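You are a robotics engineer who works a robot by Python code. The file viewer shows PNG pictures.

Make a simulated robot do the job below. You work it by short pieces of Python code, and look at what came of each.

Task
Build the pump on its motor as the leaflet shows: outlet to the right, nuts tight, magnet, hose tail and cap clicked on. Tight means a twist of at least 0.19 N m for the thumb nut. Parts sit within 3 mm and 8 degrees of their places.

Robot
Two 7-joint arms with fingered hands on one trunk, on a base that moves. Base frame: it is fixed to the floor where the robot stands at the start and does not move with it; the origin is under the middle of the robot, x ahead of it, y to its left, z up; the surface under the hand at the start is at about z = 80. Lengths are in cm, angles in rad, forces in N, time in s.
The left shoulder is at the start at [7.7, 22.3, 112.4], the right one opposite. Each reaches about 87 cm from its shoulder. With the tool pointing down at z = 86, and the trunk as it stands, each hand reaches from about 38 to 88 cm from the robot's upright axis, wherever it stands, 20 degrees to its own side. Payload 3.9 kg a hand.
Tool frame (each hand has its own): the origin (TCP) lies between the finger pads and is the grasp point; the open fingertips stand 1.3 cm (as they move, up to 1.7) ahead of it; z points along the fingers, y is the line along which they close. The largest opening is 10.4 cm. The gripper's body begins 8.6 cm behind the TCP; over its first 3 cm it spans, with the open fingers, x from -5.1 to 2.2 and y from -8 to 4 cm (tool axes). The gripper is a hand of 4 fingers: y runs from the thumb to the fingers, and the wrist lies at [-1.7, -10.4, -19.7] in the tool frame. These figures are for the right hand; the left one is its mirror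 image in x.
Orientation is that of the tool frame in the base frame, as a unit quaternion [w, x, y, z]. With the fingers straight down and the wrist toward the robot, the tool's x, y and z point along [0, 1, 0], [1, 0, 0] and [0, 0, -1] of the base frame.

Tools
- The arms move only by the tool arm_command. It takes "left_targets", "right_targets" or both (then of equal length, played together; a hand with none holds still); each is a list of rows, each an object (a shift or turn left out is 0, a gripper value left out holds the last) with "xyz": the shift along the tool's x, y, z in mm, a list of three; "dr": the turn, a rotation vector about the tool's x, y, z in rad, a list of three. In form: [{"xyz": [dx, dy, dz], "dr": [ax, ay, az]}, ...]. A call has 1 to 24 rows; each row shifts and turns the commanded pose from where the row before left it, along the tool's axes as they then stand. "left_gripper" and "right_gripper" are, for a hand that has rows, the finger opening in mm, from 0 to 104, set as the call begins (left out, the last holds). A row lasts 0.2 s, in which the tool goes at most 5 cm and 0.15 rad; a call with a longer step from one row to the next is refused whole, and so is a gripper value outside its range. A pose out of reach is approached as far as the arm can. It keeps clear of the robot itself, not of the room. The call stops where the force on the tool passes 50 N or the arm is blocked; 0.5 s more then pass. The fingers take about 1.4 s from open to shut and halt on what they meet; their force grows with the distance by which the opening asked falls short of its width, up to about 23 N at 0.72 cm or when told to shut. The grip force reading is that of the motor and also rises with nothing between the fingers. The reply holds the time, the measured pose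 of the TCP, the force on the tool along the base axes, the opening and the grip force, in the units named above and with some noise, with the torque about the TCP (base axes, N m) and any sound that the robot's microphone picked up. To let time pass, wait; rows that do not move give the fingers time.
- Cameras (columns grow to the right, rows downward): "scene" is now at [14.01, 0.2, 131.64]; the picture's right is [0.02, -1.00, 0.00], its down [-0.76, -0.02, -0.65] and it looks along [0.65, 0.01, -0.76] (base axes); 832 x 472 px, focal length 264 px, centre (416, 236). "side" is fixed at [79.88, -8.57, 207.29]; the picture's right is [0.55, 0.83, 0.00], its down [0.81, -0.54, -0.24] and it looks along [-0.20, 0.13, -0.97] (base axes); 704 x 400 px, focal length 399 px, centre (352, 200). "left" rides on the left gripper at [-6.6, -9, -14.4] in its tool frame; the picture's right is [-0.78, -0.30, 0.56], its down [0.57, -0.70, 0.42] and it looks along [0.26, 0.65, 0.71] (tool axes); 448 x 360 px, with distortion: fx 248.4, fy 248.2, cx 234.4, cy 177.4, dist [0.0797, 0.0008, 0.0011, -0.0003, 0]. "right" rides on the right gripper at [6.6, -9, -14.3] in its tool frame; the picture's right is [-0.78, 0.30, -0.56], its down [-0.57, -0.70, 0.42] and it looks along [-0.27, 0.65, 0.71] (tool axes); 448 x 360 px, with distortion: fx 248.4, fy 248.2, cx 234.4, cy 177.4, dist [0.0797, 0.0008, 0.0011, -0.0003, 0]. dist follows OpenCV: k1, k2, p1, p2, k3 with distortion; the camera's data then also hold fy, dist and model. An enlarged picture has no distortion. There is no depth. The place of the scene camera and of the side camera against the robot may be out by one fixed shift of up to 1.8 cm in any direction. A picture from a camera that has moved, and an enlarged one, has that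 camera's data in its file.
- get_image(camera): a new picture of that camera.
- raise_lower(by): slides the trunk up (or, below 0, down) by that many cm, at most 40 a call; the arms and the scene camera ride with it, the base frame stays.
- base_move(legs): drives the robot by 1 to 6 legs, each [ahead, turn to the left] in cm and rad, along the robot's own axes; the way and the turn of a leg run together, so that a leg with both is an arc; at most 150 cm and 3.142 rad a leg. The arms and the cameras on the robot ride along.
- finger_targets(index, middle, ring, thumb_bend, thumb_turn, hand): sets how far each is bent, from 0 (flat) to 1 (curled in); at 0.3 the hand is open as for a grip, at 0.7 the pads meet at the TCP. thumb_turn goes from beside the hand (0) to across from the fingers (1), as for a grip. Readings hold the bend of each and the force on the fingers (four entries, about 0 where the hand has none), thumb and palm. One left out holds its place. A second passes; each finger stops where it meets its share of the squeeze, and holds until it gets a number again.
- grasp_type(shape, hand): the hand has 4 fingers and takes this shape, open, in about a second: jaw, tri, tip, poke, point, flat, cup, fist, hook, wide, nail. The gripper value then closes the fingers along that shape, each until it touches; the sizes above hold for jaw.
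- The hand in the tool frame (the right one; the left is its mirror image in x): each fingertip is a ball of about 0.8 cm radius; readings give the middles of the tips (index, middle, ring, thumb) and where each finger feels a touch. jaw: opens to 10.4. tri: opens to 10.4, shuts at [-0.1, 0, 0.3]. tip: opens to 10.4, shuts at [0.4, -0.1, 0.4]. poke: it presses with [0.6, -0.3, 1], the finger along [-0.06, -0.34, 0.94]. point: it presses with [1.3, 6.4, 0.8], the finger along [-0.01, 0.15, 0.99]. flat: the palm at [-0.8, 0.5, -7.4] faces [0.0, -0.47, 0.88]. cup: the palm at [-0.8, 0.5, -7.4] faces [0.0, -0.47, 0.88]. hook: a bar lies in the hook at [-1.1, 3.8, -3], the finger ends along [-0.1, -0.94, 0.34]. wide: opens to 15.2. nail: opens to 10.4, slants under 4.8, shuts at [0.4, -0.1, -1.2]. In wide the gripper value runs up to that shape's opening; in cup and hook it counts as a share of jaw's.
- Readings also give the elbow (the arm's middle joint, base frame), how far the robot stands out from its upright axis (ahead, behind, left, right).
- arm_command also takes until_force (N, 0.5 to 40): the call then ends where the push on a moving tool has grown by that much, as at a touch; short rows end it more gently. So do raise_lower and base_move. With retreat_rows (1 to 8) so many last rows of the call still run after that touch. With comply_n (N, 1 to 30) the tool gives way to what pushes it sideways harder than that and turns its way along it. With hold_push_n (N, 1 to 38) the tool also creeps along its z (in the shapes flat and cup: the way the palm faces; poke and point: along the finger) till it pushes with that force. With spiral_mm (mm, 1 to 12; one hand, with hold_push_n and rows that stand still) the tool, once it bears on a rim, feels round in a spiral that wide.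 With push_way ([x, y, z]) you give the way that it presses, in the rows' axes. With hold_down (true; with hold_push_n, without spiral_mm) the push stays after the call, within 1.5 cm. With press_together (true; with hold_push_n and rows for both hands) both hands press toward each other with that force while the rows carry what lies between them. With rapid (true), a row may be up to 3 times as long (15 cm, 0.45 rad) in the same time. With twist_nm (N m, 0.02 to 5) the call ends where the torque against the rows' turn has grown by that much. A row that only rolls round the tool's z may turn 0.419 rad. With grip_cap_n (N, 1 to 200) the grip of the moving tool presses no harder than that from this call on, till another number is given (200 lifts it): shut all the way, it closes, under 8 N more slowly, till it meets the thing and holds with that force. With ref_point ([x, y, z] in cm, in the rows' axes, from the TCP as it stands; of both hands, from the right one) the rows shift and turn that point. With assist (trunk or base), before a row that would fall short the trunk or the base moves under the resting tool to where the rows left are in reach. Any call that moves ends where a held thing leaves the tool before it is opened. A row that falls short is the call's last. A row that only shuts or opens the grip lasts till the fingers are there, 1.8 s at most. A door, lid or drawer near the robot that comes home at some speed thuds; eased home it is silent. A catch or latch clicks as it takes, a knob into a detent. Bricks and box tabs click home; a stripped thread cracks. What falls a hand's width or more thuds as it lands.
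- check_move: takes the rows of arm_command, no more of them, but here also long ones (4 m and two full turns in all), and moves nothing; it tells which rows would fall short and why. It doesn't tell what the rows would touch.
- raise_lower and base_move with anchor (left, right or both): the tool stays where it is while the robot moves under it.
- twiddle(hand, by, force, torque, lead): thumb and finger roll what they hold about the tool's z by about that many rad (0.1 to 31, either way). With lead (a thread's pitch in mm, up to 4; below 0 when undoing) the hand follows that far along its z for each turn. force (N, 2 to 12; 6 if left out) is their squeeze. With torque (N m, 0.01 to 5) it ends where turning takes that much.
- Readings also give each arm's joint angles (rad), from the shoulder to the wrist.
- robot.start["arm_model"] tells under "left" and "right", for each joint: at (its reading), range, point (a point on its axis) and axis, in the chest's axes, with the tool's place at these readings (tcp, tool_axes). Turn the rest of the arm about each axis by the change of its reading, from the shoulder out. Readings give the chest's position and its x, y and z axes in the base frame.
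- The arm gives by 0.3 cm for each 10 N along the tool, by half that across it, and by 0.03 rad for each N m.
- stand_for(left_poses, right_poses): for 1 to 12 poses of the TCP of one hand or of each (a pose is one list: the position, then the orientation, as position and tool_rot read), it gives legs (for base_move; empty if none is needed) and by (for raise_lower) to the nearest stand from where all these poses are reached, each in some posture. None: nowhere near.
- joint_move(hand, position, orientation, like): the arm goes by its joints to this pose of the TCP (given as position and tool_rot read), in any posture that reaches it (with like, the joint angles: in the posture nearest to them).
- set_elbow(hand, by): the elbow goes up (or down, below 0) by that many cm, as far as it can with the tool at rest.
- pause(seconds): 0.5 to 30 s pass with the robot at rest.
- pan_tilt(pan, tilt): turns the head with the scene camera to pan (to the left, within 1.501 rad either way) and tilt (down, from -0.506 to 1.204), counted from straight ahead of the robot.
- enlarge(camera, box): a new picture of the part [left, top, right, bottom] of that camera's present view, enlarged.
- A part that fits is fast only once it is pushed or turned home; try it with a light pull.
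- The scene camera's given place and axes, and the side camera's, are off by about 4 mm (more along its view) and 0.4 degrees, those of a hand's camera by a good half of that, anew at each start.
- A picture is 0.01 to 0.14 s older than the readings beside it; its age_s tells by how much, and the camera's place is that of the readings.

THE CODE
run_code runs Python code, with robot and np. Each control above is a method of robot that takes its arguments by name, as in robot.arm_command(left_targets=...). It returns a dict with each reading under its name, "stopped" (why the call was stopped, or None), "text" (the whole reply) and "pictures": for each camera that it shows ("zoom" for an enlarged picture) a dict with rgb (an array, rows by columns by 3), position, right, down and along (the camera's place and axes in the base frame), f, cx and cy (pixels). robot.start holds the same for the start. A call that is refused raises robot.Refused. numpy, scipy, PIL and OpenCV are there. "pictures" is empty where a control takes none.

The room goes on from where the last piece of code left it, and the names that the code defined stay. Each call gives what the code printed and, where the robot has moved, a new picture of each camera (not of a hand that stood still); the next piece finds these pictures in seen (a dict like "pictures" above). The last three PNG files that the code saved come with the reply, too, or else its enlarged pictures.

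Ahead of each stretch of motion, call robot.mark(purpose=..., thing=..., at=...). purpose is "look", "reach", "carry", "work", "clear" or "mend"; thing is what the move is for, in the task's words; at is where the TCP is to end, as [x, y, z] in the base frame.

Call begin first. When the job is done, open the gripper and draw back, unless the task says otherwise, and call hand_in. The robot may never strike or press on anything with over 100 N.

Request:
begin()

```text
The code runs in /workdir/runs/start0.
clock: 0.0
left_position: [44.61, 41.12, 117.26]
left_tool_rot: [0.0, 0.707, 0.708, 0.0]
left_wrist_force: [0.1, 0.6, 0.2]
left_moment: [0.02, 0.04, -0.01]
left_grip_width: 10.38
left_finger_force: 0.0
left_shape: jaw
left_bend: [0.3, 0.3, 0.3, 0.3, 0.98]
left_finger forces: [0.0, 0.0, 0.0, 0.0, 0.1, 0.0]
left_fingertips: [[-1.2, 5.85, 0.31], [1.03, 5.99, 0.42], [3.4, 6.03, 0.0], [0.03, -6.0, 0.03]]
left_joint angles: [0.368, 1.304, 0.552, 2.115, 1.426, -1.934, 0.497]
left_elbow: [15.26, 50.28, 108.18]
right_position: [50.13, -6.62, 121.13]
right_tool_rot: [0.0, 0.707, 0.707, 0.0]
right_wrist_force: [0.6, 0.2, 0.7]
right_moment: [0.02, 0.0, -0.03]
right_grip_width: 10.35
right_finger_force: 0.2
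right_shape: jaw
right_bend: [0.3, 0.3, 0.3, 0.3, 0.98]
right_finger forces: [0.0, 0.0, 0.0, 0.0, 0.1, 0.1]
right_fingertips: [[1.2, 5.9, 0.34], [-1.1, 5.97, 0.39], [-3.44, 5.93, 0.05], [-0.07, -6.03, 0.11]]
right_joint angles: [1.693, 1.04, -0.78, 1.693, -1.763, 1.827, -2.185]
right_elbow: [31.34, -37.51, 124.57]
trunk travel left (down, up): [-57.5, 36.5]
robot x, y, heading: [-0.21, -0.06, 0.0]
stands out: [57.8, 23.5, 57.5, 45.0]
chest position: [-0.08, 0.09, 112.16]
chest axes: [[1.0, 0.0, -0.0002], [0.0, 1.0, -0.0001], [0.0002, 0.0001, 1.0]]
head pan, tilt: [0.021, 0.864]
at 0 s; pictures: scene, right, left, side
```

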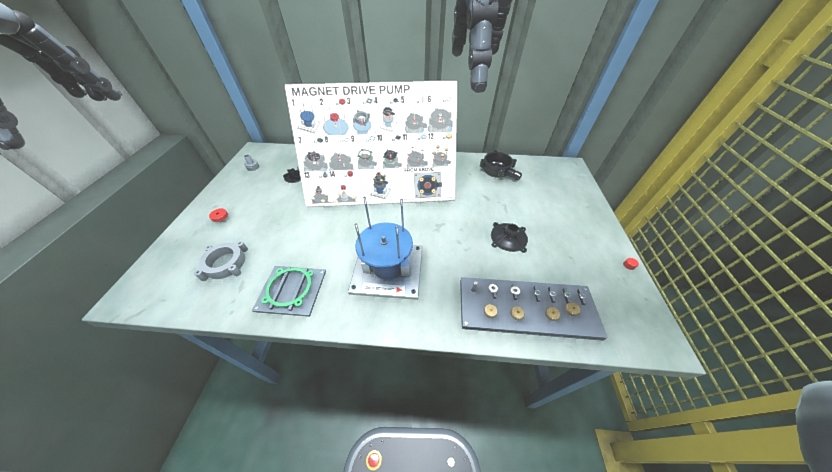

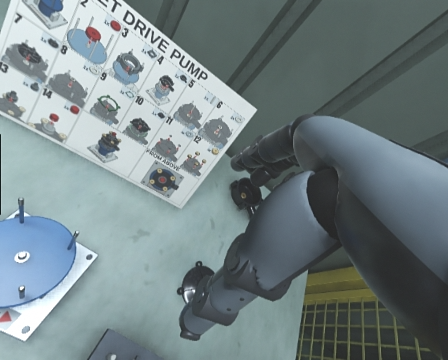

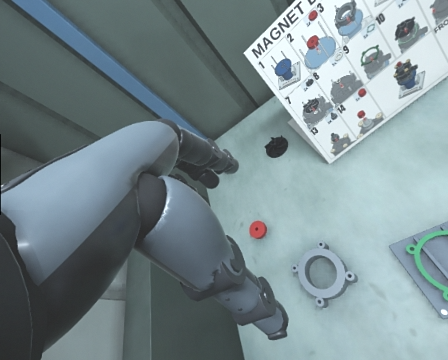

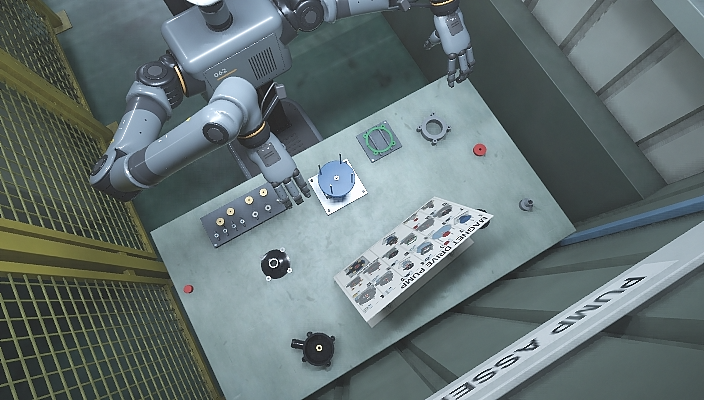

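```python
from PIL import Image
import json
def save(p,name,scale=1):
    im=Image.fromarray(p['rgb'])
    if scale!=1: im=im.resize((int(im.width*scale),int(im.height*scale)),Image.LANCZOS)
    im.save(name)
r=robot.enlarge(camera='scene',box=[280,75,465,210])
print(r['text']); print(r['pictures'].keys(), r['pictures']['zoom']['rgb'].shape)
save(r['pictures']['zoom'],'leaf.png')
print(robot.start.keys())
print(robot.start['arm_model'])
```

```text
3.50 times; it has an f, cx and cy of its own
dict_keys(['zoom']) (472, 832, 3)
dict_keys(['stopped', 'text', 'clock', 'left_position', 'left_tool_rot', 'left_wrist_force', 'left_moment', 'left_grip_width', 'left_finger_force', 'left_shape', 'left_bend', 'left_finger forces', 'left_fingertips', 'left_joint angles', 'left_elbow', 'right_position', 'right_tool_rot', 'right_wrist_force', 'right_moment', 'right_grip_width', 'right_finger_force', 'right_shape', 'right_bend', 'right_finger forces', 'right_fingertips', 'right_joint angles', 'right_elbow', 'trunk travel left (down, up)', 'robot x, y, heading', 'stands out', 'chest position', 'chest axes', 'head pan, tilt', 'pictures', 'arm_model'])
{'left': {'at': [0.36809, 1.30359, 0.55187, 2.11569, 1.42628, -1.93313, 0.49742], 'range': [[-1.15192, 2.96706], [-0.40143, 2.56563], [-2.56563, 2.56563], [0.03491, 2.51327], [-2.86234, 2.86234], [-2.00713, 2.00713], [-3.00197, 3.00197]], 'point': [[6.98, 15.34, 0.01], [7.72, 22.25, 0.14], [9.4, 30.53, -1.85], [15.2, 50.01, -4.2], [21.51, 47.66, 4.88], [34.13, 42.73, 24.67], [37.44, 42.72, 20.27]], 'axis': [[0.0, -0.9553, -0.2956], [0.933, -0.1064, 0.3438], [-0.1934, -0.9539, 0.2296], [0.7476, -0.2948, -0.5951], [-0.4431, 0.446, -0.7776], [-0.3818, -0.8787, -0.2865], [-0.6014, 0.0009, 0.7989]], 'slides': [False, False, False, False, False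, False, False], 'tcp': [44.56, 41.03, 5.01], 'tool_axes': [[0.0006, 1.0, -0.0006], [1.0, -0.0006, -0.0005], [-0.0005, -0.0006, -1.0]]}, 'right': {'at': [1.69297, 1.04004, -0.77964, 1.6921, -1.76226, 1.82684, -2.18428], 'range': [[-1.15192, 2.96706], [-0.40143, 2.56563], [-2.56563, 2.56563], [0.03491, 2.51327], [-2.86234, 2.86234], [-2.00713, 2.00713], [-3.00197, 3.00197]], 'point': [[6.98, -15.37, 0.01], [9.02, -21.64, 2.21], [15.38, -26.99, 4.68], [31.36, -37.35, 12.18], [36.85, -30.29, 19.09], [39.6, -8.41, 28.52], [42.91, -8.41, 24.13]], 'axis': [[0.0, -0.9554, 0.2954], [0.1221, -0.2932, -0.9482], [0.7329, -0.6177, 0.2854], [-0.5618, -0.3128, 0.7658], [0.2923, 0.791, 0.5375], [-0.6529, 0.5757, -0.4922], [0.602, 0.0, -0.7985]], 'slides': [False, False, False, False, False, False, False], 'tcp': [50.05, -6.73, 8.86], 'tool_axes': [[0.0, 1.0, -0.0001], [1.0, 0.0, 0.0002], [0.0002, -0.0001, -1.0]]}}
at 0 s; pictures: leaf.png
```

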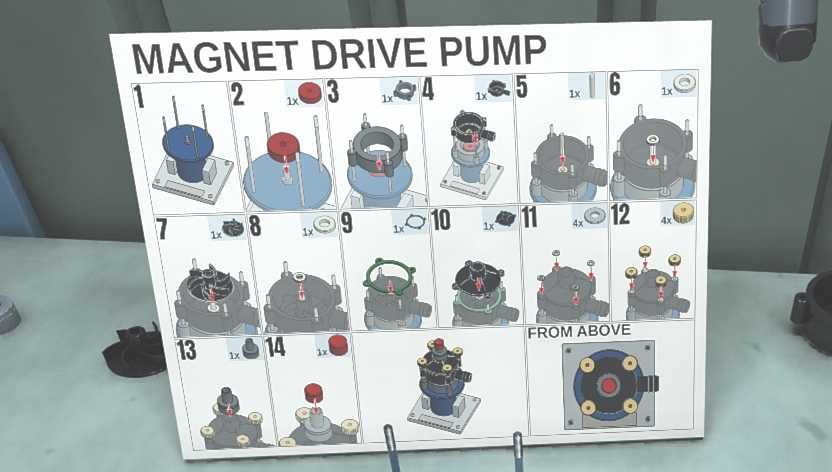

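```python
def zoom(cam,box,name=None,scale=1):
    r=robot.enlarge(camera=cam,box=[int(b) for b in box])
    p=r['pictures']['zoom']
    if name: save(p,name,scale)
    return p
zoom('scene',[288,95,378,145],'a.png',1.5)
zoom('scene',[370,92,460,142],'b.png',1.5)
zoom('scene',[293,130,383,180],'c.png',1.5)
```

```text
at 0 s; pictures: a.png, b.png, c.png
```

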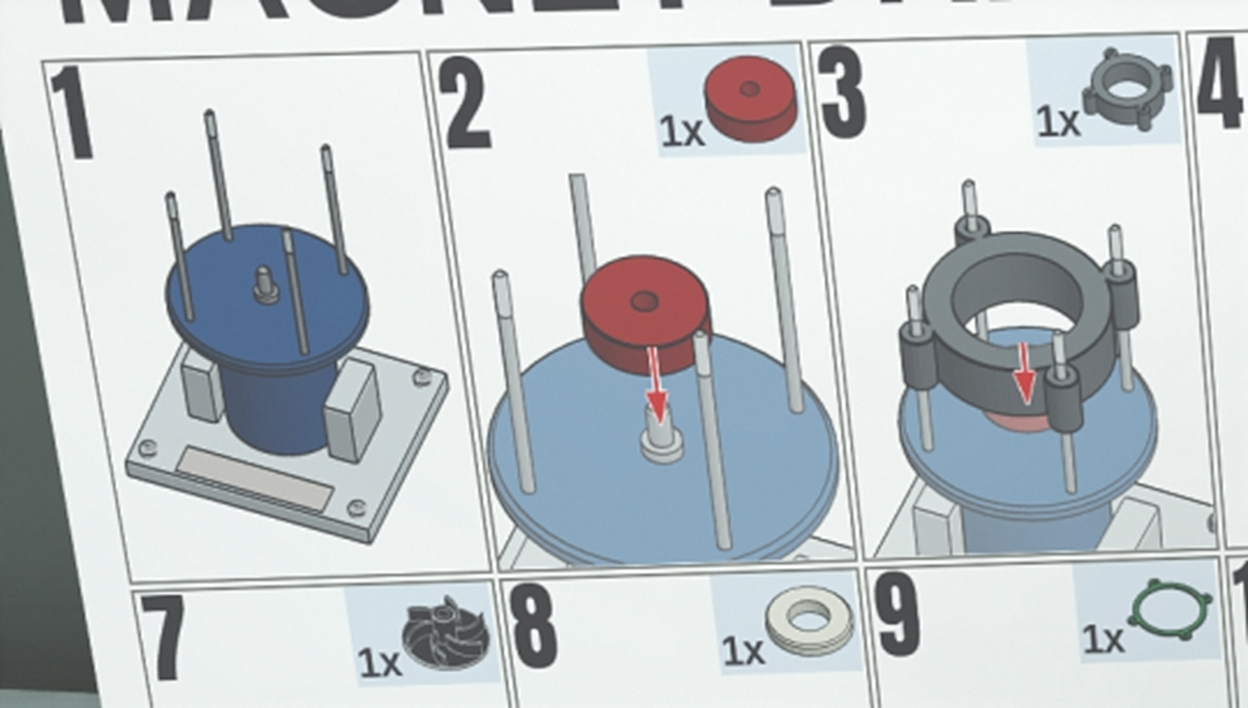

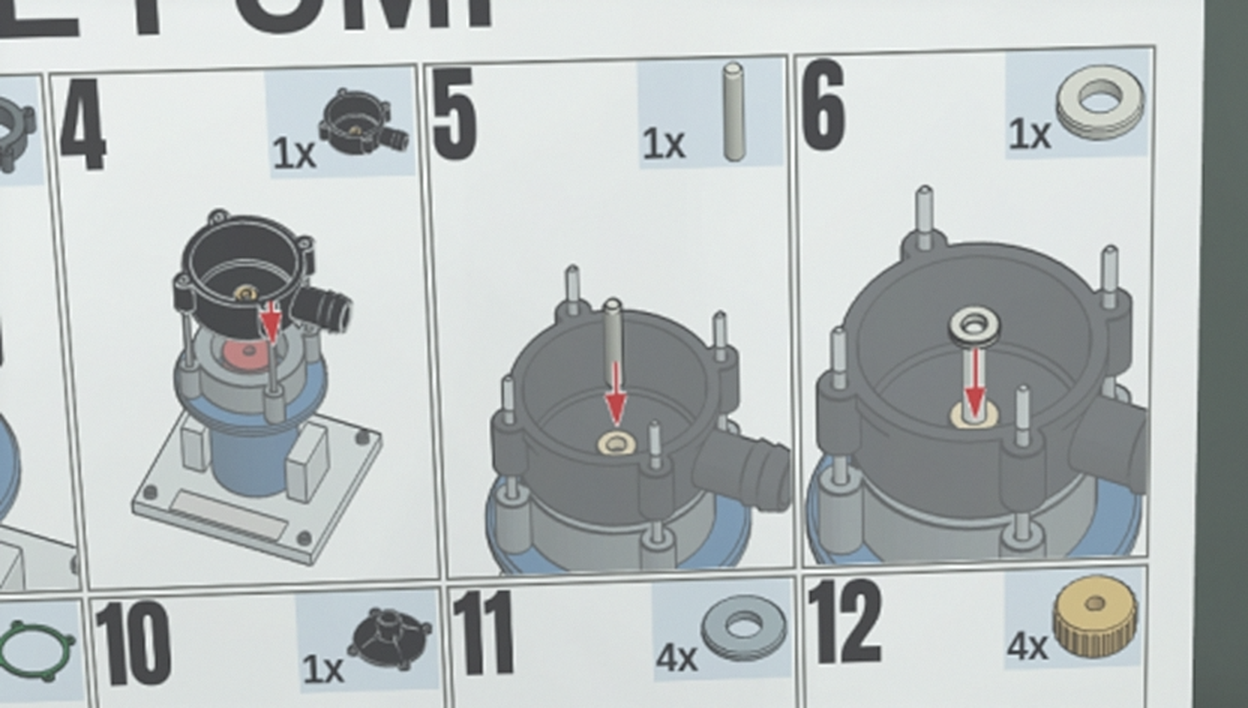

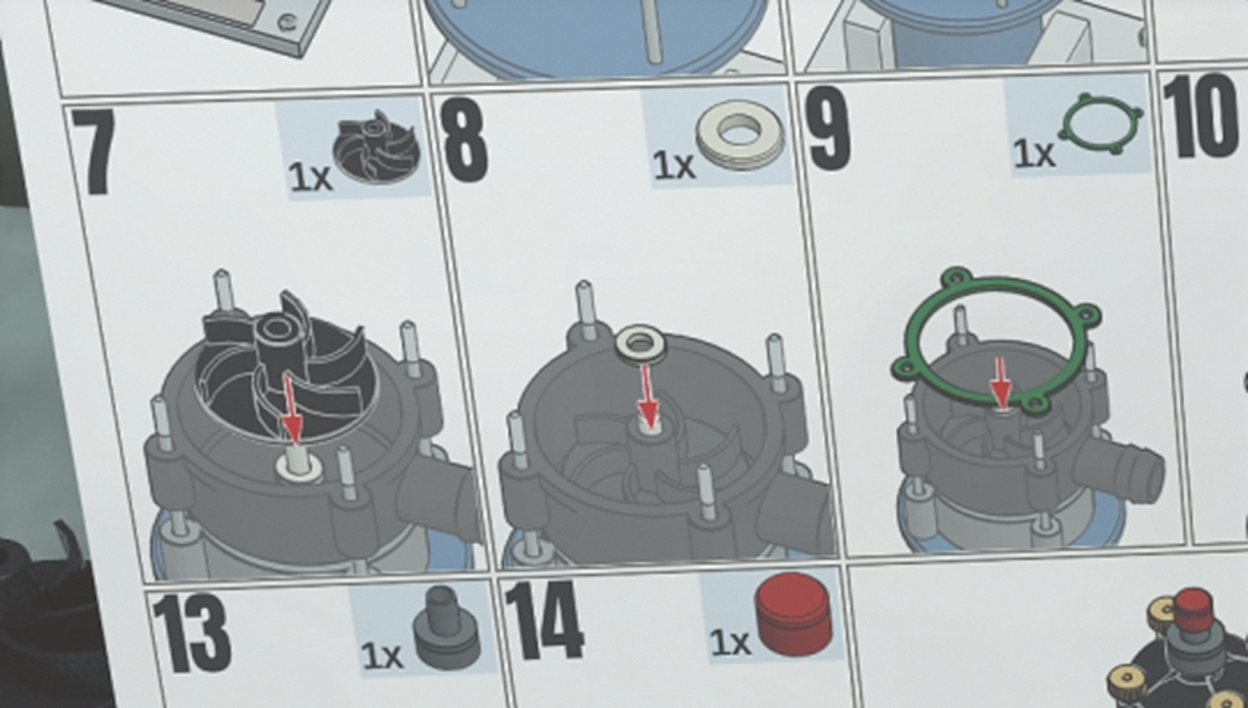

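```python
zoom('scene',[370,128,460,178],'a.png',1.5)
zoom('scene',[298,160,388,210],'b.png',1.5)
zoom('scene',[370,160,460,210],'c.png',1.5)
```

```text
at 0 s; pictures: a.png, b.png, c.png
```

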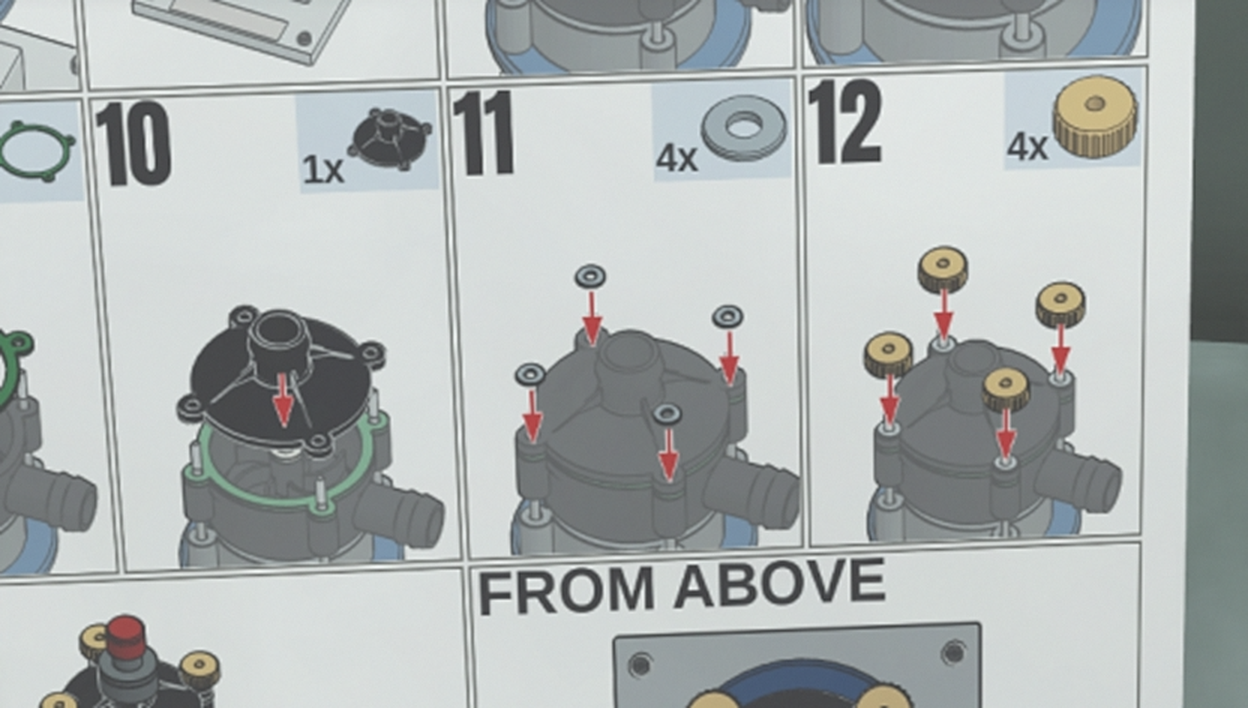

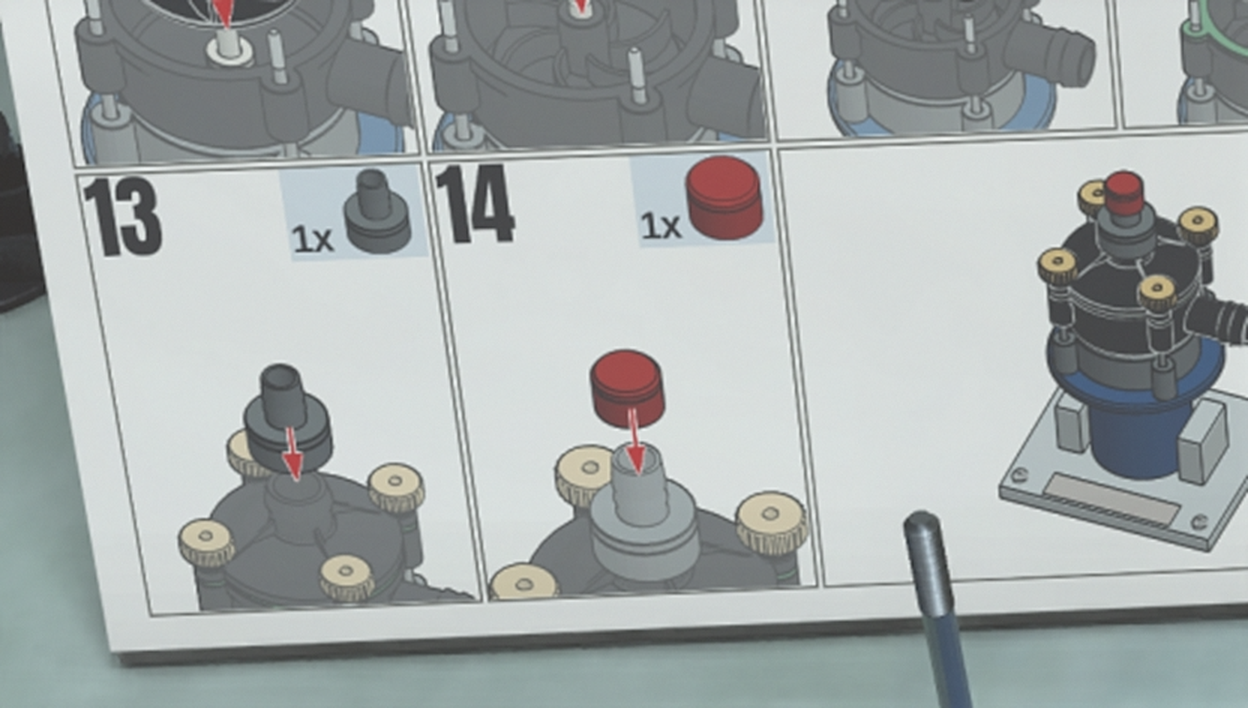

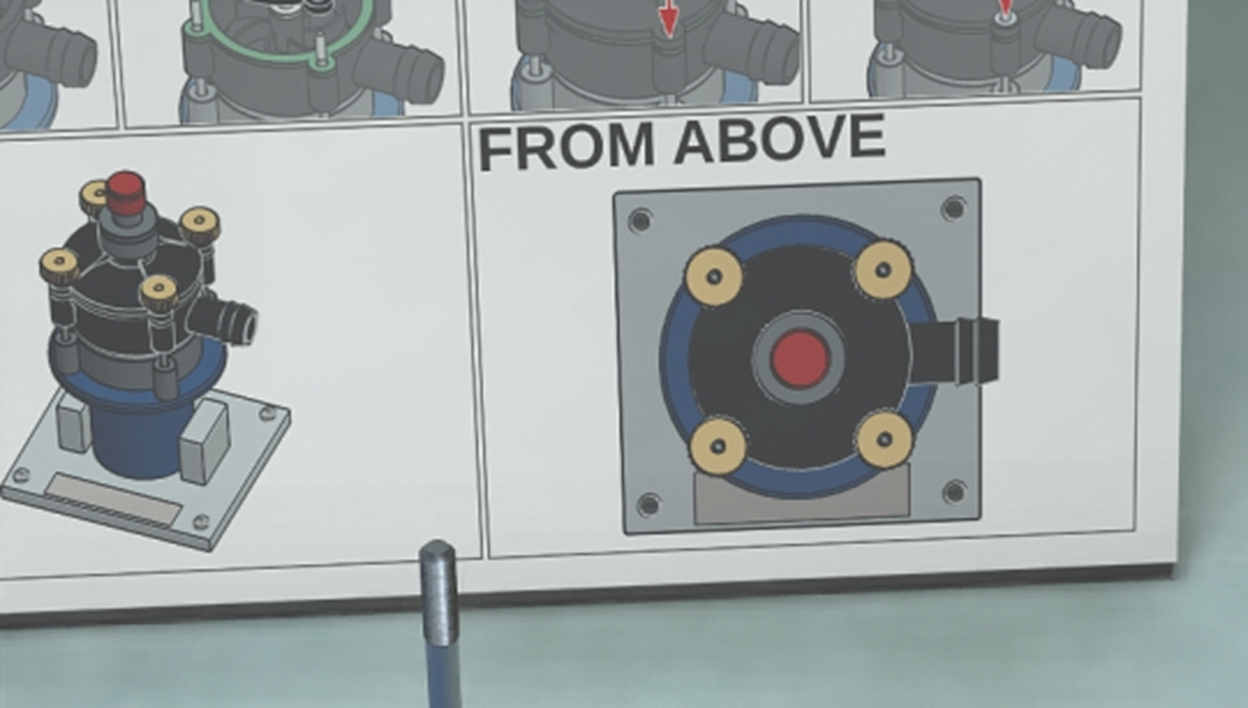

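```python
Z={}
Z['sc_motor']=zoom('scene',[320,190,460,305],'a.png',1.5)
Z['sc_tray']=zoom('scene',[455,265,615,345],'b.png',1.5)
Z['sc_left']=zoom('scene',[185,230,335,325],'c.png',1.5)
```

```text
at 0 s; pictures: a.png, b.png, c.png
```

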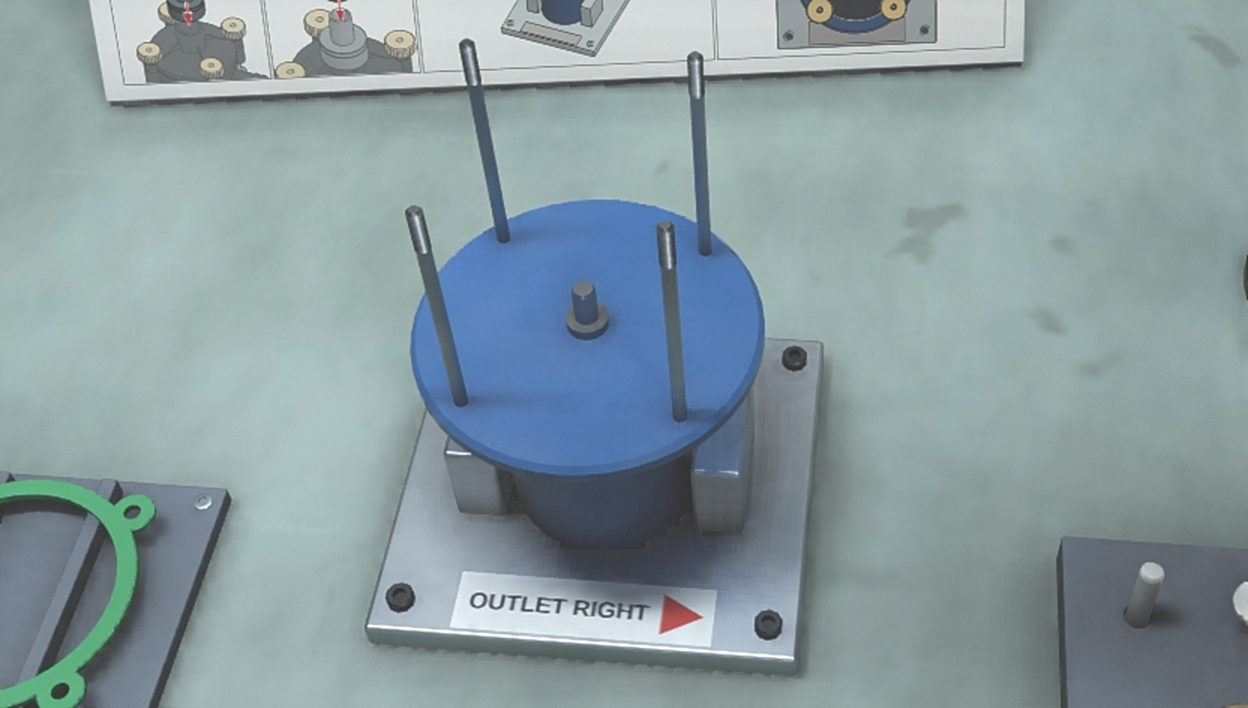

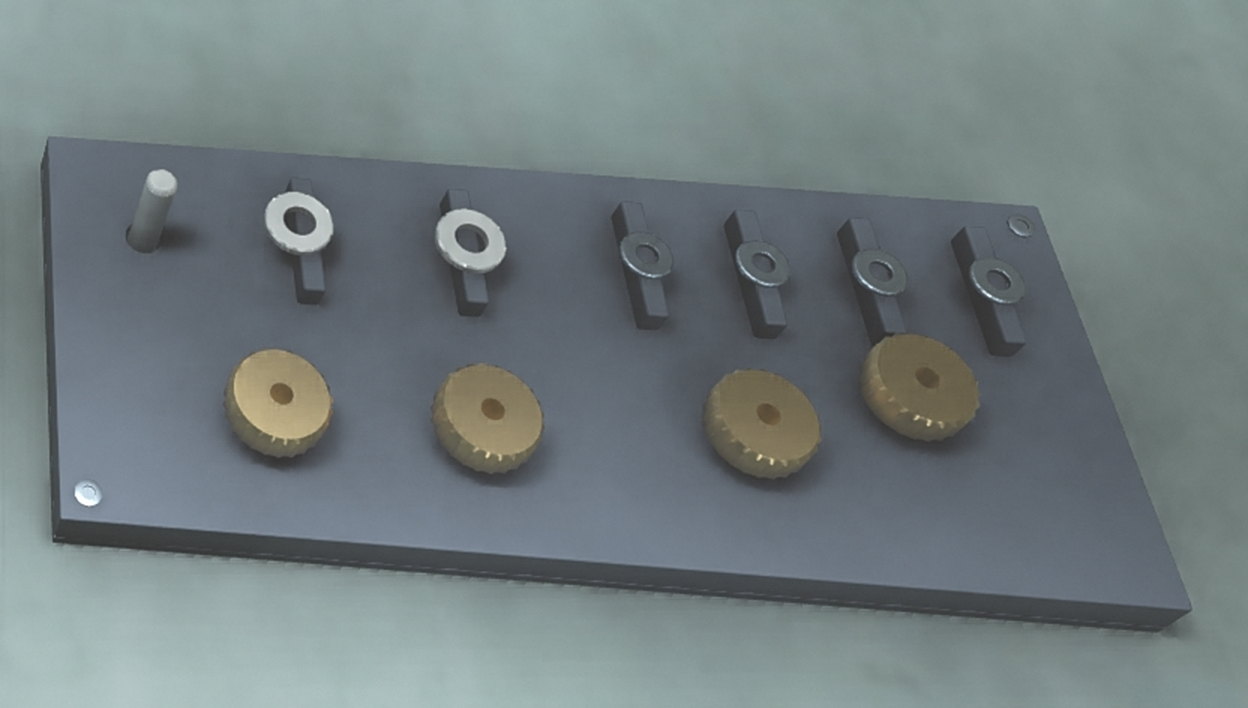

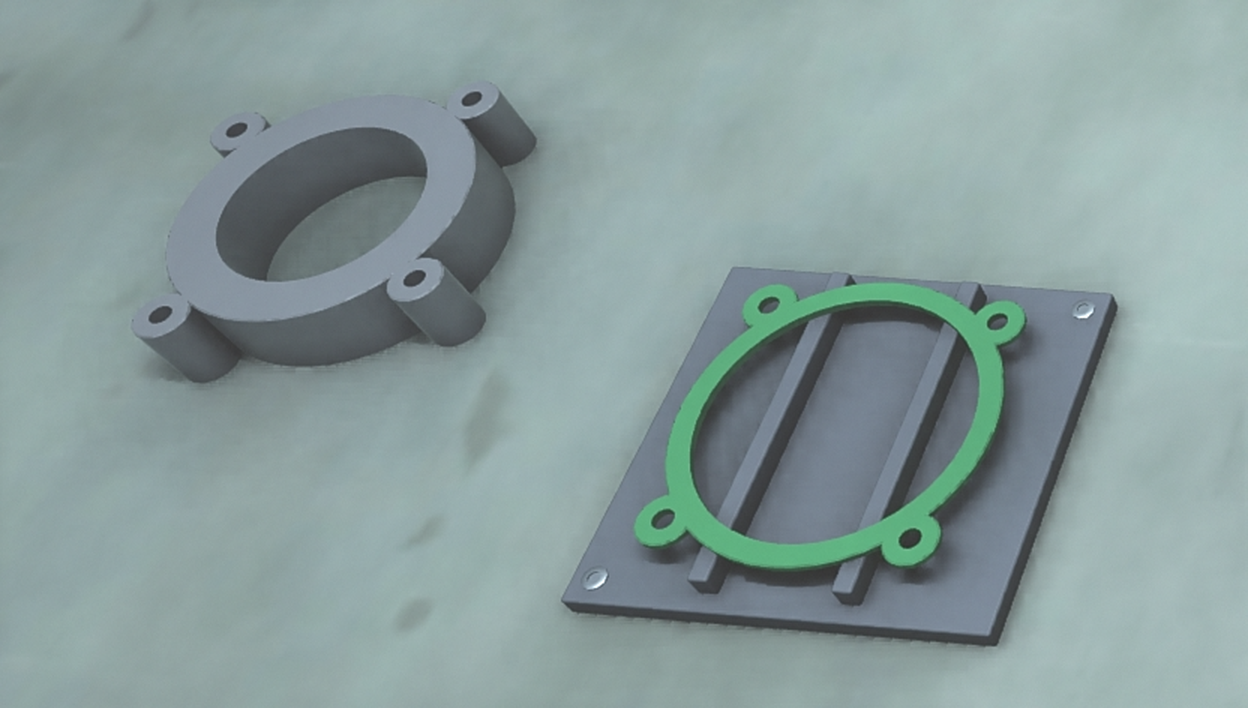

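```python
Z['si_motor']=zoom('side',[280,145,397,215],'a.png',1.5)
Z['si_tray']=zoom('side',[190,180,307,250],'b.png',1.5)
Z['si_left']=zoom('side',[345,100,462,170],'c.png',1.5)
```

```text
at 0 s; pictures: a.png, b.png, c.png
```

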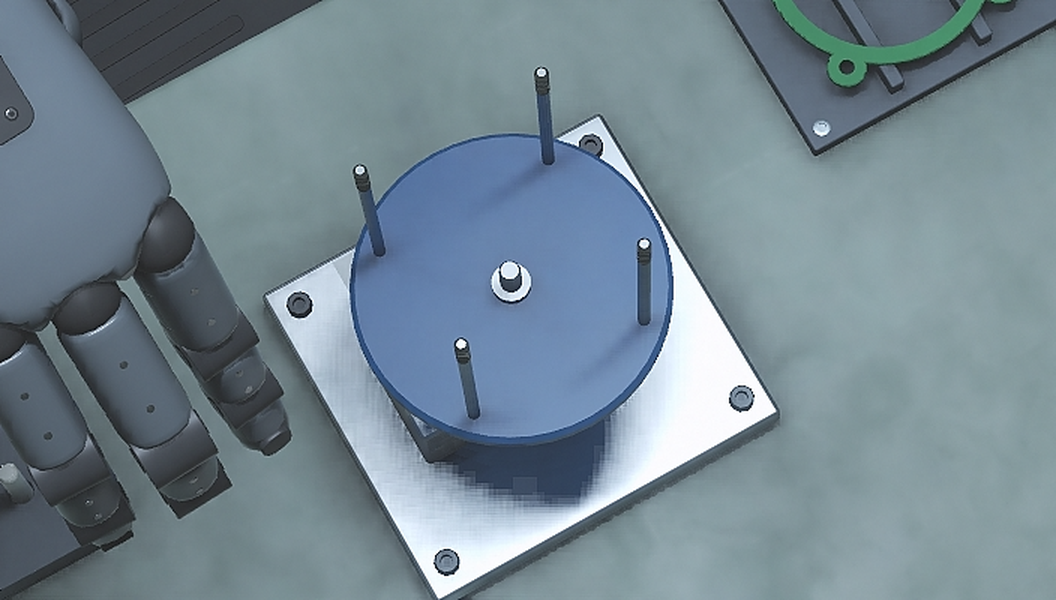

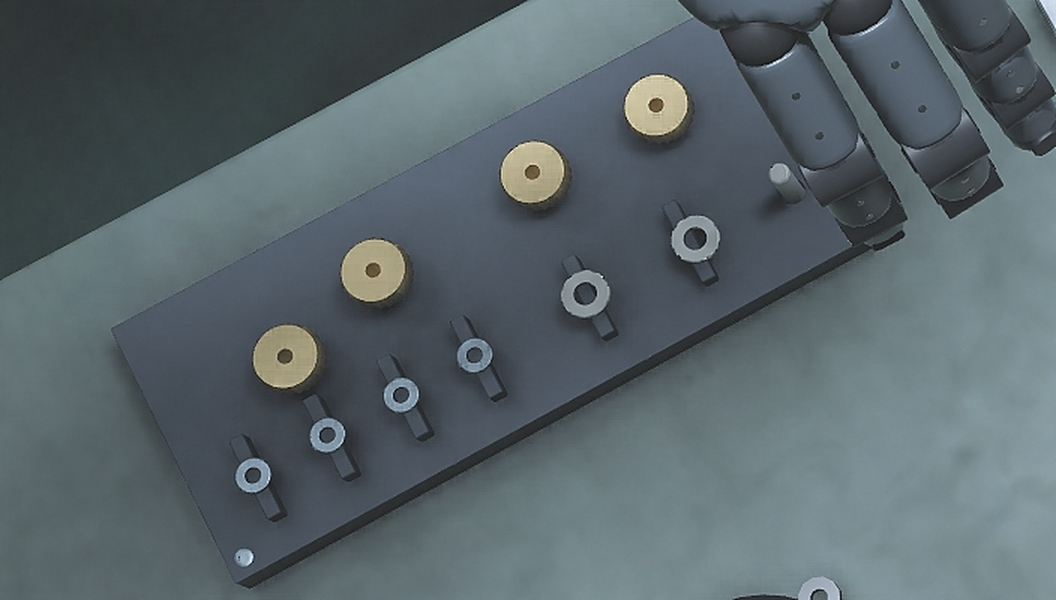

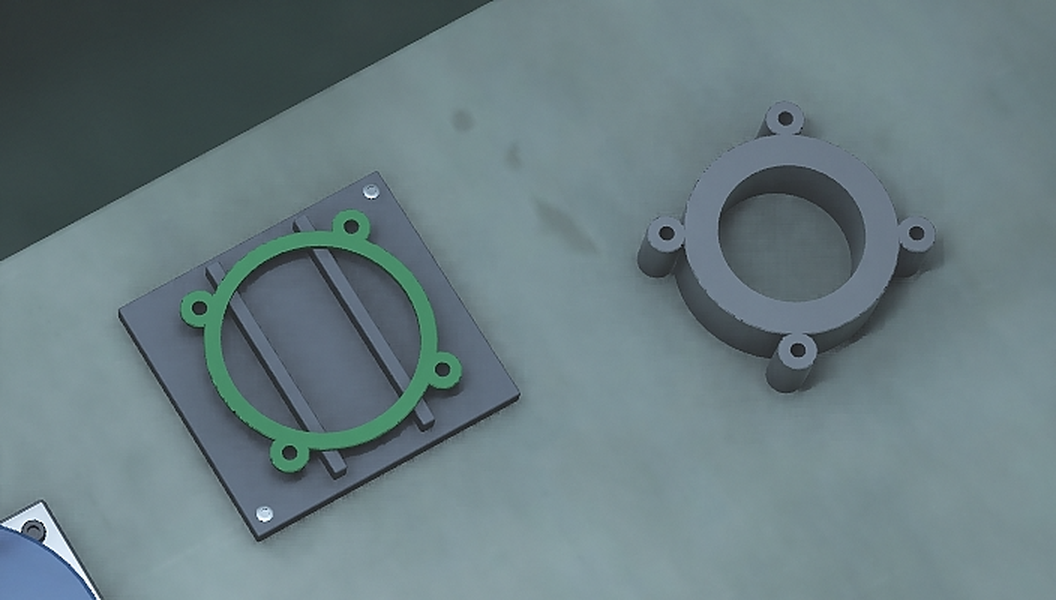

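```python
def mosaic(ps,name,cols=2,scale=1):
    ims=[Image.fromarray(p['rgb']) if isinstance(p,dict) else Image.fromarray(p) for p in ps]
    w=max(i.width for i in ims);h=max(i.height for i in ims)
    rows=(len(ims)+cols-1)//cols
    M=Image.new('RGB',(w*cols,h*rows))
    for k,i in enumerate(ims): M.paste(i,((k%cols)*w,(k//cols)*h))
    if scale!=1: M=M.resize((int(M.width*scale),int(M.height*scale)),Image.LANCZOS)
    M.save(name)
def zc(cam,u,v,mag=6):
    W,H={'scene':(832,472),'side':(704,400),'left':(448,360),'right':(448,360)}[cam]
    w=W/mag/2;h=H/mag/2
    u=min(max(u,w),W-w); v=min(max(v,h),H-h)
    r=robot.enlarge(camera=cam,box=[float(u-w),float(v-h),float(u+w),float(v+h)])
    return r['pictures']['zoom']
Z['sc_house']=zc('scene',500,166);Z['sc_cover']=zc('scene',509,236);Z['sc_cap']=zc('scene',631,263)
Z['sc_imp']=zc('scene',272,170);Z['sc_mag']=zc('scene',219,215)
Z['si_house']=zc('side',315,348);Z['si_cover']=zc('side',276,264);Z['si_cap']=zc('side',188,289)
Z['si_imp']=zc('side',505,210);Z['si_mag']=zc('side',480,150)
mosaic([Z['sc_house'],Z['sc_cover'],Z['sc_cap'],Z['sc_imp']],'a.png')
mosaic([Z['si_house'],Z['si_cover'],Z['si_cap'],Z['si_imp']],'b.png')
mosaic([Z['sc_mag'],Z['si_mag']],'c.png')
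print({k:(v if k!='rgb' else None) for k,v in Z['sc_mag'].items()})
```

```text
{'position': array([ 14.01,   0.2 , 131.64]), 'right': array([ 2.010e-02, -9.998e-01,  1.000e-04]), 'down': array([-0.7605, -0.0154, -0.6492]), 'along': array([ 0.649 ,  0.013 , -0.7606]), 'f': 1584.3, 'cx': 1598.6, 'cy': 362.1, 'age_s': 0.046, 'rgb': None}
at 0 s; pictures: a.png, b.png, c.png
```

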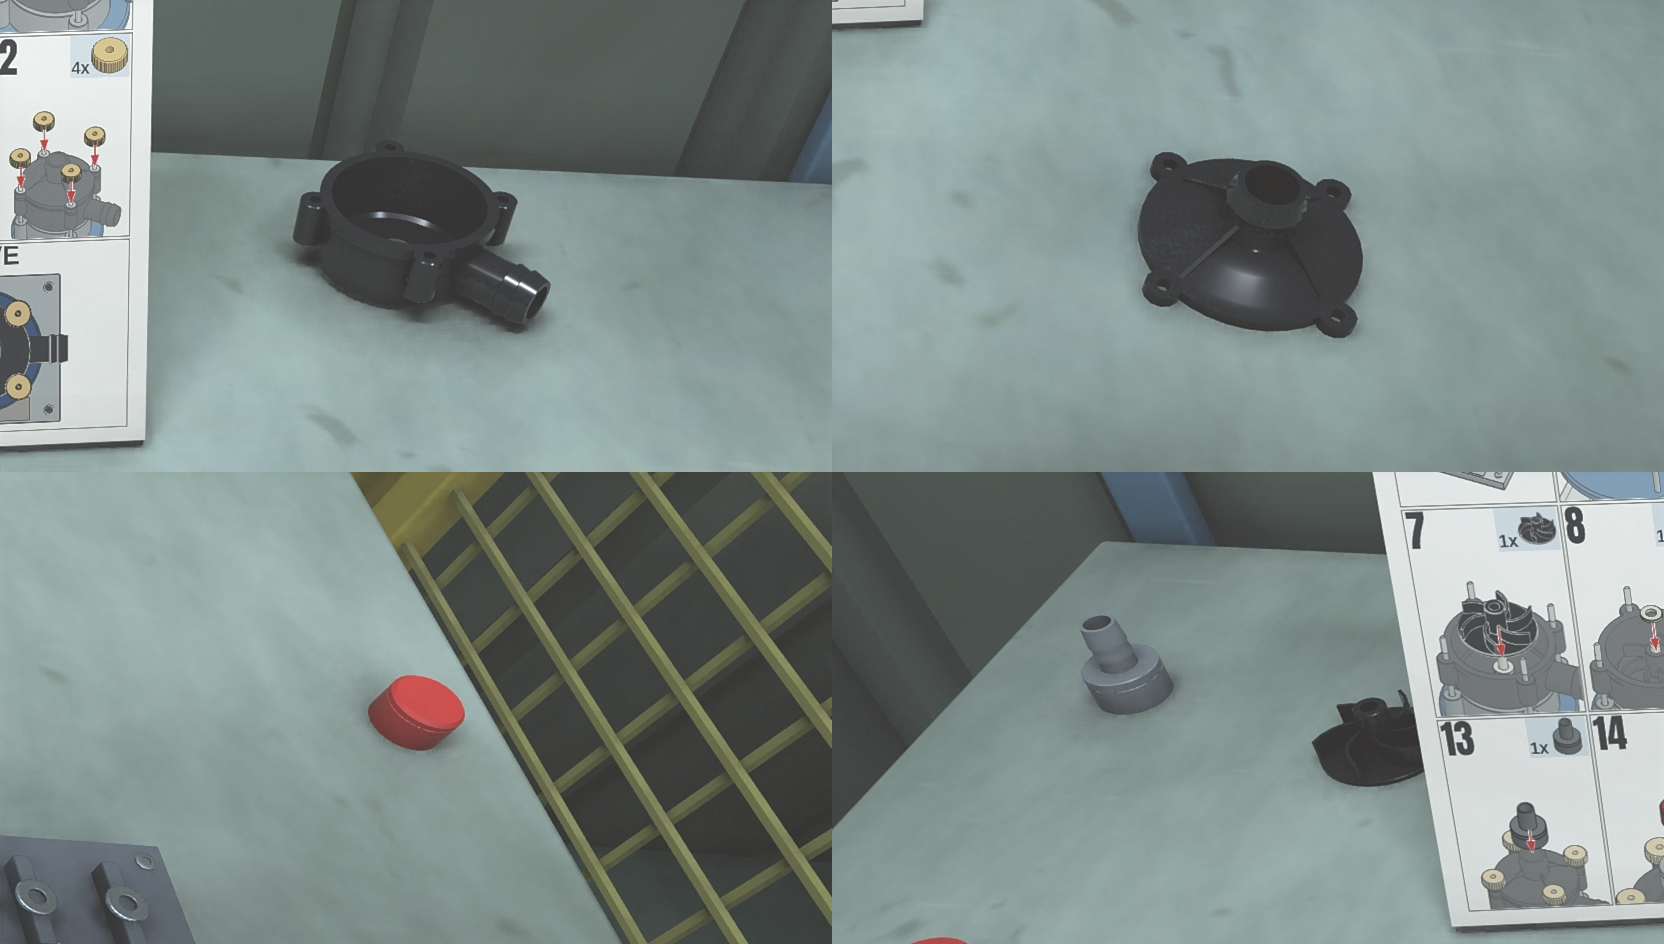

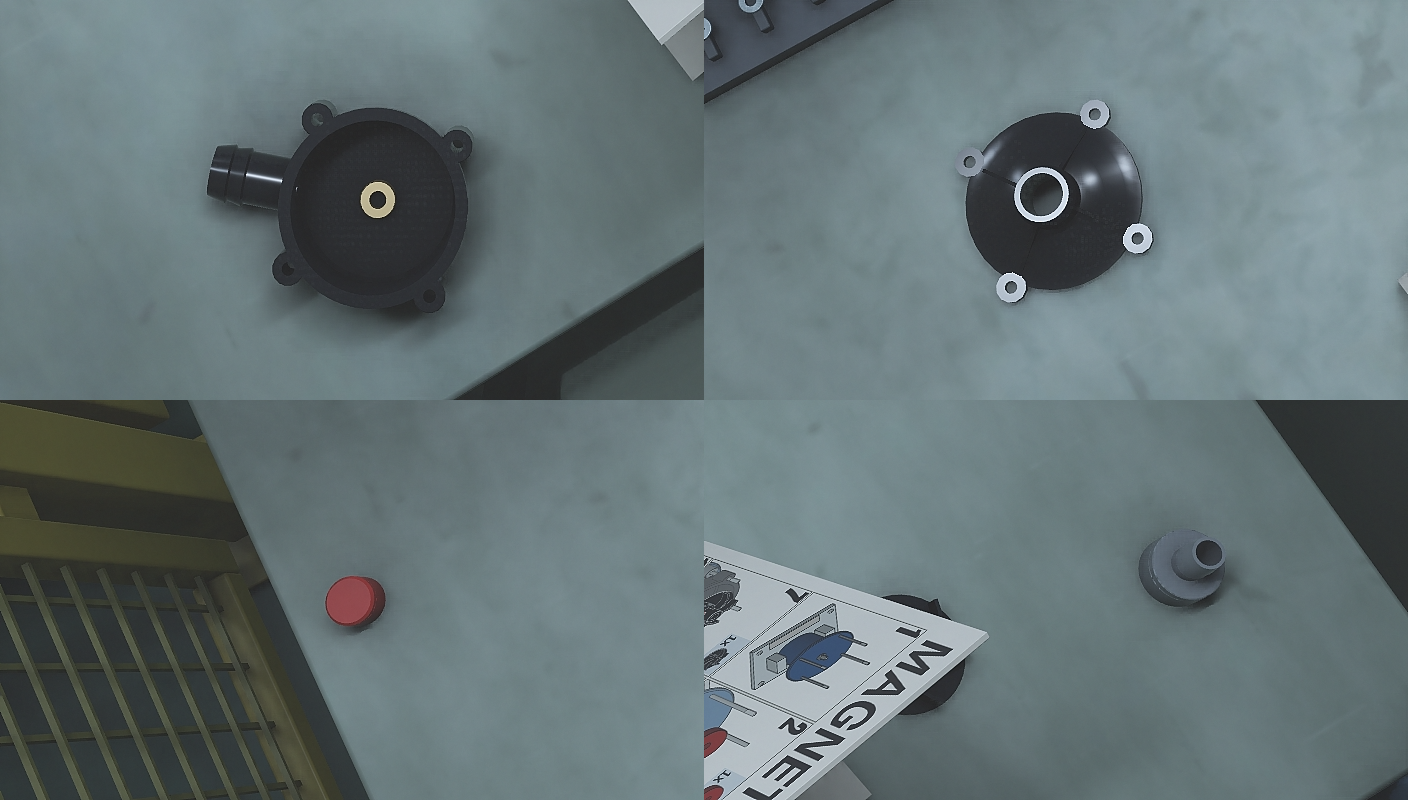

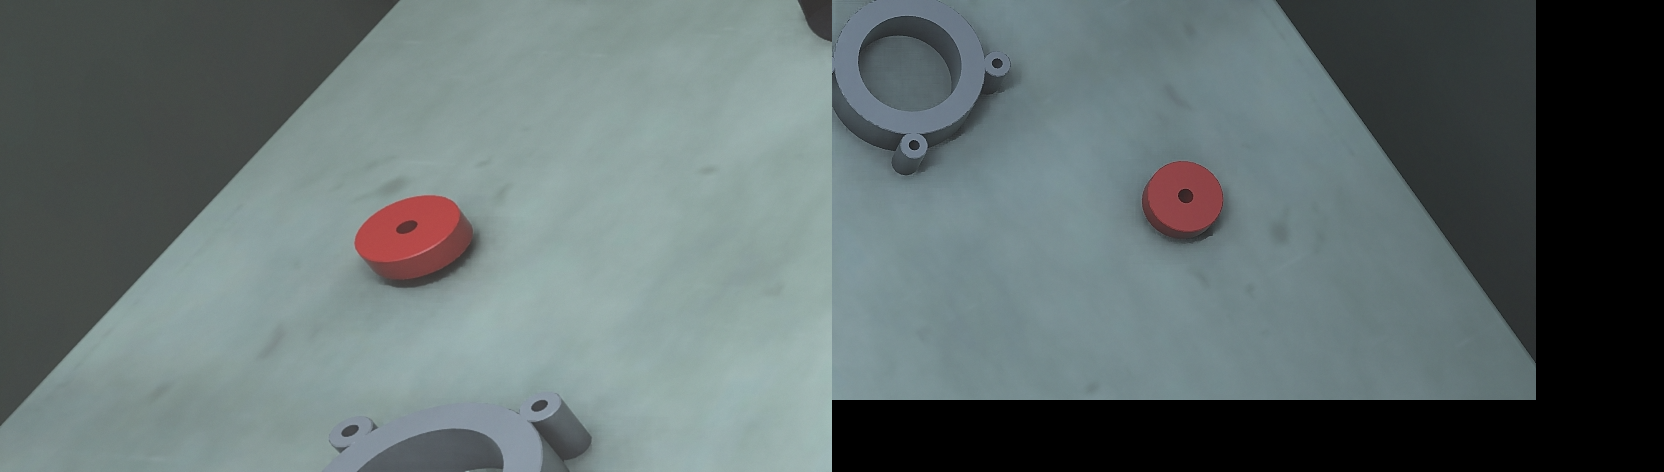

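```python
import cv2, pickle, os
from scipy.spatial.transform import Rotation as Rot
from scipy.optimize import least_squares
from scipy import ndimage as ndi
np.set_printoptions(precision=3,suppress=True,linewidth=150)
def ray(p,u,v):
    d=np.array(p['along'])+np.array(p['right'])*(u-p['cx'])/p['f']+np.array(p['down'])*(v-p['cy'])/p['f']
    return np.array(p['position'],float),d/np.linalg.norm(d)
def tri(rays):
    A=np.zeros((3,3));b=np.zeros(3)
    for o,d in rays:
        M=np.eye(3)-np.outer(d,d);A+=M;b+=M@o
    X=np.linalg.solve(A,b)
    return X,[np.linalg.norm(np.cross(X-o,d)) for o,d in rays]
def proj(p,X):
    X=np.atleast_2d(X)-p['position']
    z=X@p['along']
    return np.c_[p['cx']+p['f']*(X@p['right'])/z,p['cy']+p['f']*(X@p['down'])/z]
def onz(p,u,v,z):
    o,d=ray(p,u,v);return o+d*(z-o[2])/d[2]
def T(a,ua,b,ub,s=1.5):
    X,e=tri([ray(Z[a],ua[0]/s,ua[1]/s),ray(Z[b],ub[0]/s,ub[1]/s)]);return X,np.round(e[0]*2,2)
for n,ua,ub in [('studNL',(414,211),(541,73)),('studNR',(666,227),(360,170)),('studFL',(467,44),(644,244)),('studFR',(695,56),(461,344)),
 ('shaft',(583,289),(510,270)),('scrNL',(399,594),(590,145)),('scrNR',(768,622),(298,303)),('scrFR',(795,355),(446,560)),('footNL',(461,402),(548,161)),('footNR',(681,417),(379,252))]:
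    print(n,*T('sc_motor',ua,'si_motor',ub))
for n,ua,ub in [('pin',(161,182),(779,173)),('w1',(299,221),(695,238)),('w2',(471,238),(585,293)),('s1',(647,255),(474,355)),('s2',(763,262),(401,395)),('s3',(881,271),(327,435)),('s4',(998,279),(253,475)),
  ('n1',(282,393),(656,105)),('n2',(493,408),(532,172)),('n3',(769,413),(373,270)),('n4',(928,377),(285,356)),('scr',(1020,225),(244,557))]:
    print(n,*T('sc_tray',ua,'si_tray',ub))
for n,ua,ub in [('gFL',(769,304),(442,369)),('gFR',(1000,321),(289,452)),('gNL',(663,519),(351,226)),('gNR',(910,538),(199,308)),('gs1',(1083,310),(264,513)),('gs2',(595,578),(371,191)),
  ('sp1',(236,130),(917,233)),('sp2',(472,98),(798,350)),('sp3',(414,278),(666,233)),('sp4',(160,314),(785,118))]:
    print(n,*T('sc_left',ua,'si_left',ub))
print('mag',*T('sc_mag',(406,227),'si_mag',(1185-832,196),1))
print('cap',*T('sc_cap',(427,703-472),'si_cap',(351,601-400),1))
print('tail',*T('sc_imp',(1097-832,624-472),'si_imp',(1209-704,553-400),1))
print('cover',*T('sc_cover',(1272-832,182),'si_cover',(1041-704,194),1))
for ua,ub in [((1167,162),(1137,238)),((1335,190),(1011,287)),((1338,317),(969,162)),((1162,286),(1095,114))]:
    print('coverear',*T('sc_cover',(ua[0]-832,ua[1]),'si_cover',(ub[0]-704,ub[1]),1))
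for ua,ub in [((389,146),(429,297)),((505,198),(287,270)),((429,256),(317,119)),((315,198),(457,146))]:
    print('houseear',*T('sc_house',ua,'si_house',ub,1))
Z['r0']=zc('right',56,262,3.5);Z['l0']=zc('left',380,270,3);Z['l0b']=zc('left',268,188,3)
mosaic([Z['r0'],Z['l0'],Z['l0b']],'a.png',2,1.5)
print({k:(v if k!='rgb' else v.shape) for k,v in Z['r0'].items()})
```

```text
studNL [44.118 10.953 99.157] 0.07
studNR [43.66   4.044 99.167] 0.11
studFL [51.022 10.521 99.129] 0.07
studFR [50.577  3.615 99.168] 0.05
shaft [47.349  7.306 92.135] 0.06
scrNL [41.967 14.049 82.044] 0.01
scrNR [41.137  1.277 82.058] 0.02
scrFR [52.698  0.549 82.03 ] 0.0
footNL [44.145 10.966 90.323] 0.01
footNR [43.689  4.027 90.348] 0.03
pin [ 41.651 -11.329  84.909] 0.05
w1 [ 41.539 -15.25   83.223] 0.05
w2 [ 41.105 -19.694  83.25 ] 0.08
s1 [ 40.809 -24.297  83.043] 0.1
s2 [ 40.645 -27.269  83.075] 0.12
s3 [ 40.446 -30.267  83.072] 0.12
s4 [ 40.261 -33.233  83.089] 0.14
n1 [ 36.474 -13.856  83.674] 0.02
n2 [ 36.171 -18.993  83.694] 0.06
n3 [ 36.173 -25.748  83.693] 0.08
n4 [ 37.211 -30.024  83.667] 0.1
scr [ 42.433 -35.159  82.092] 0.17
gFL [45.326 30.928 82.414] 0.0
gFR [44.88  23.98  82.407] 0.08
gNL [38.403 31.391 82.371] 0.02
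gNR [37.974 24.46  82.387] 0.01
gs1 [46.073 22.109 81.206] 0.01
gs2 [37.205 33.3   81.188] 0.0
sp1 [51.068 49.585 82.937] 0.06
sp2 [52.464 42.75  82.976] 0.04
sp3 [45.653 41.349 82.987] 0.04
sp4 [44.268 48.151 82.983] 0.04
mag [63.016 53.894 82.169] 0.15
cap [ 49.635 -48.826  81.808] 0.17
tail [86.193 54.962 84.659] 0.15
cover [ 57.726 -22.559  84.315] 0.15
coverear [ 61.859 -19.869  81.021] 0.28
coverear [ 60.368 -26.716  81.013] 0.07
coverear [ 53.576 -25.268  80.835] 0.12
coverear [ 55.062 -18.446  80.812] 0.13
houseear [ 91.205 -24.247  84.327] 0.3
houseear [ 86.396 -29.359  84.33 ] 0.16
houseear [ 81.338 -24.483  84.25 ] 0.19
houseear [ 86.154 -19.454  84.355] 0.18
{'position': array([ 40.98,   0.03, 135.39]), 'right': array([ 0.297, -0.775,  0.557]), 'down': array([-0.702, -0.573, -0.423]), 'along': array([ 0.647, -0.266, -0.714]), 'f': 889.0, 'cx': 786.9, 'cy': -110.8, 'age_s': 0.021, 'rgb': (358, 448, 3)}
at 0 s; pictures: a.png
```

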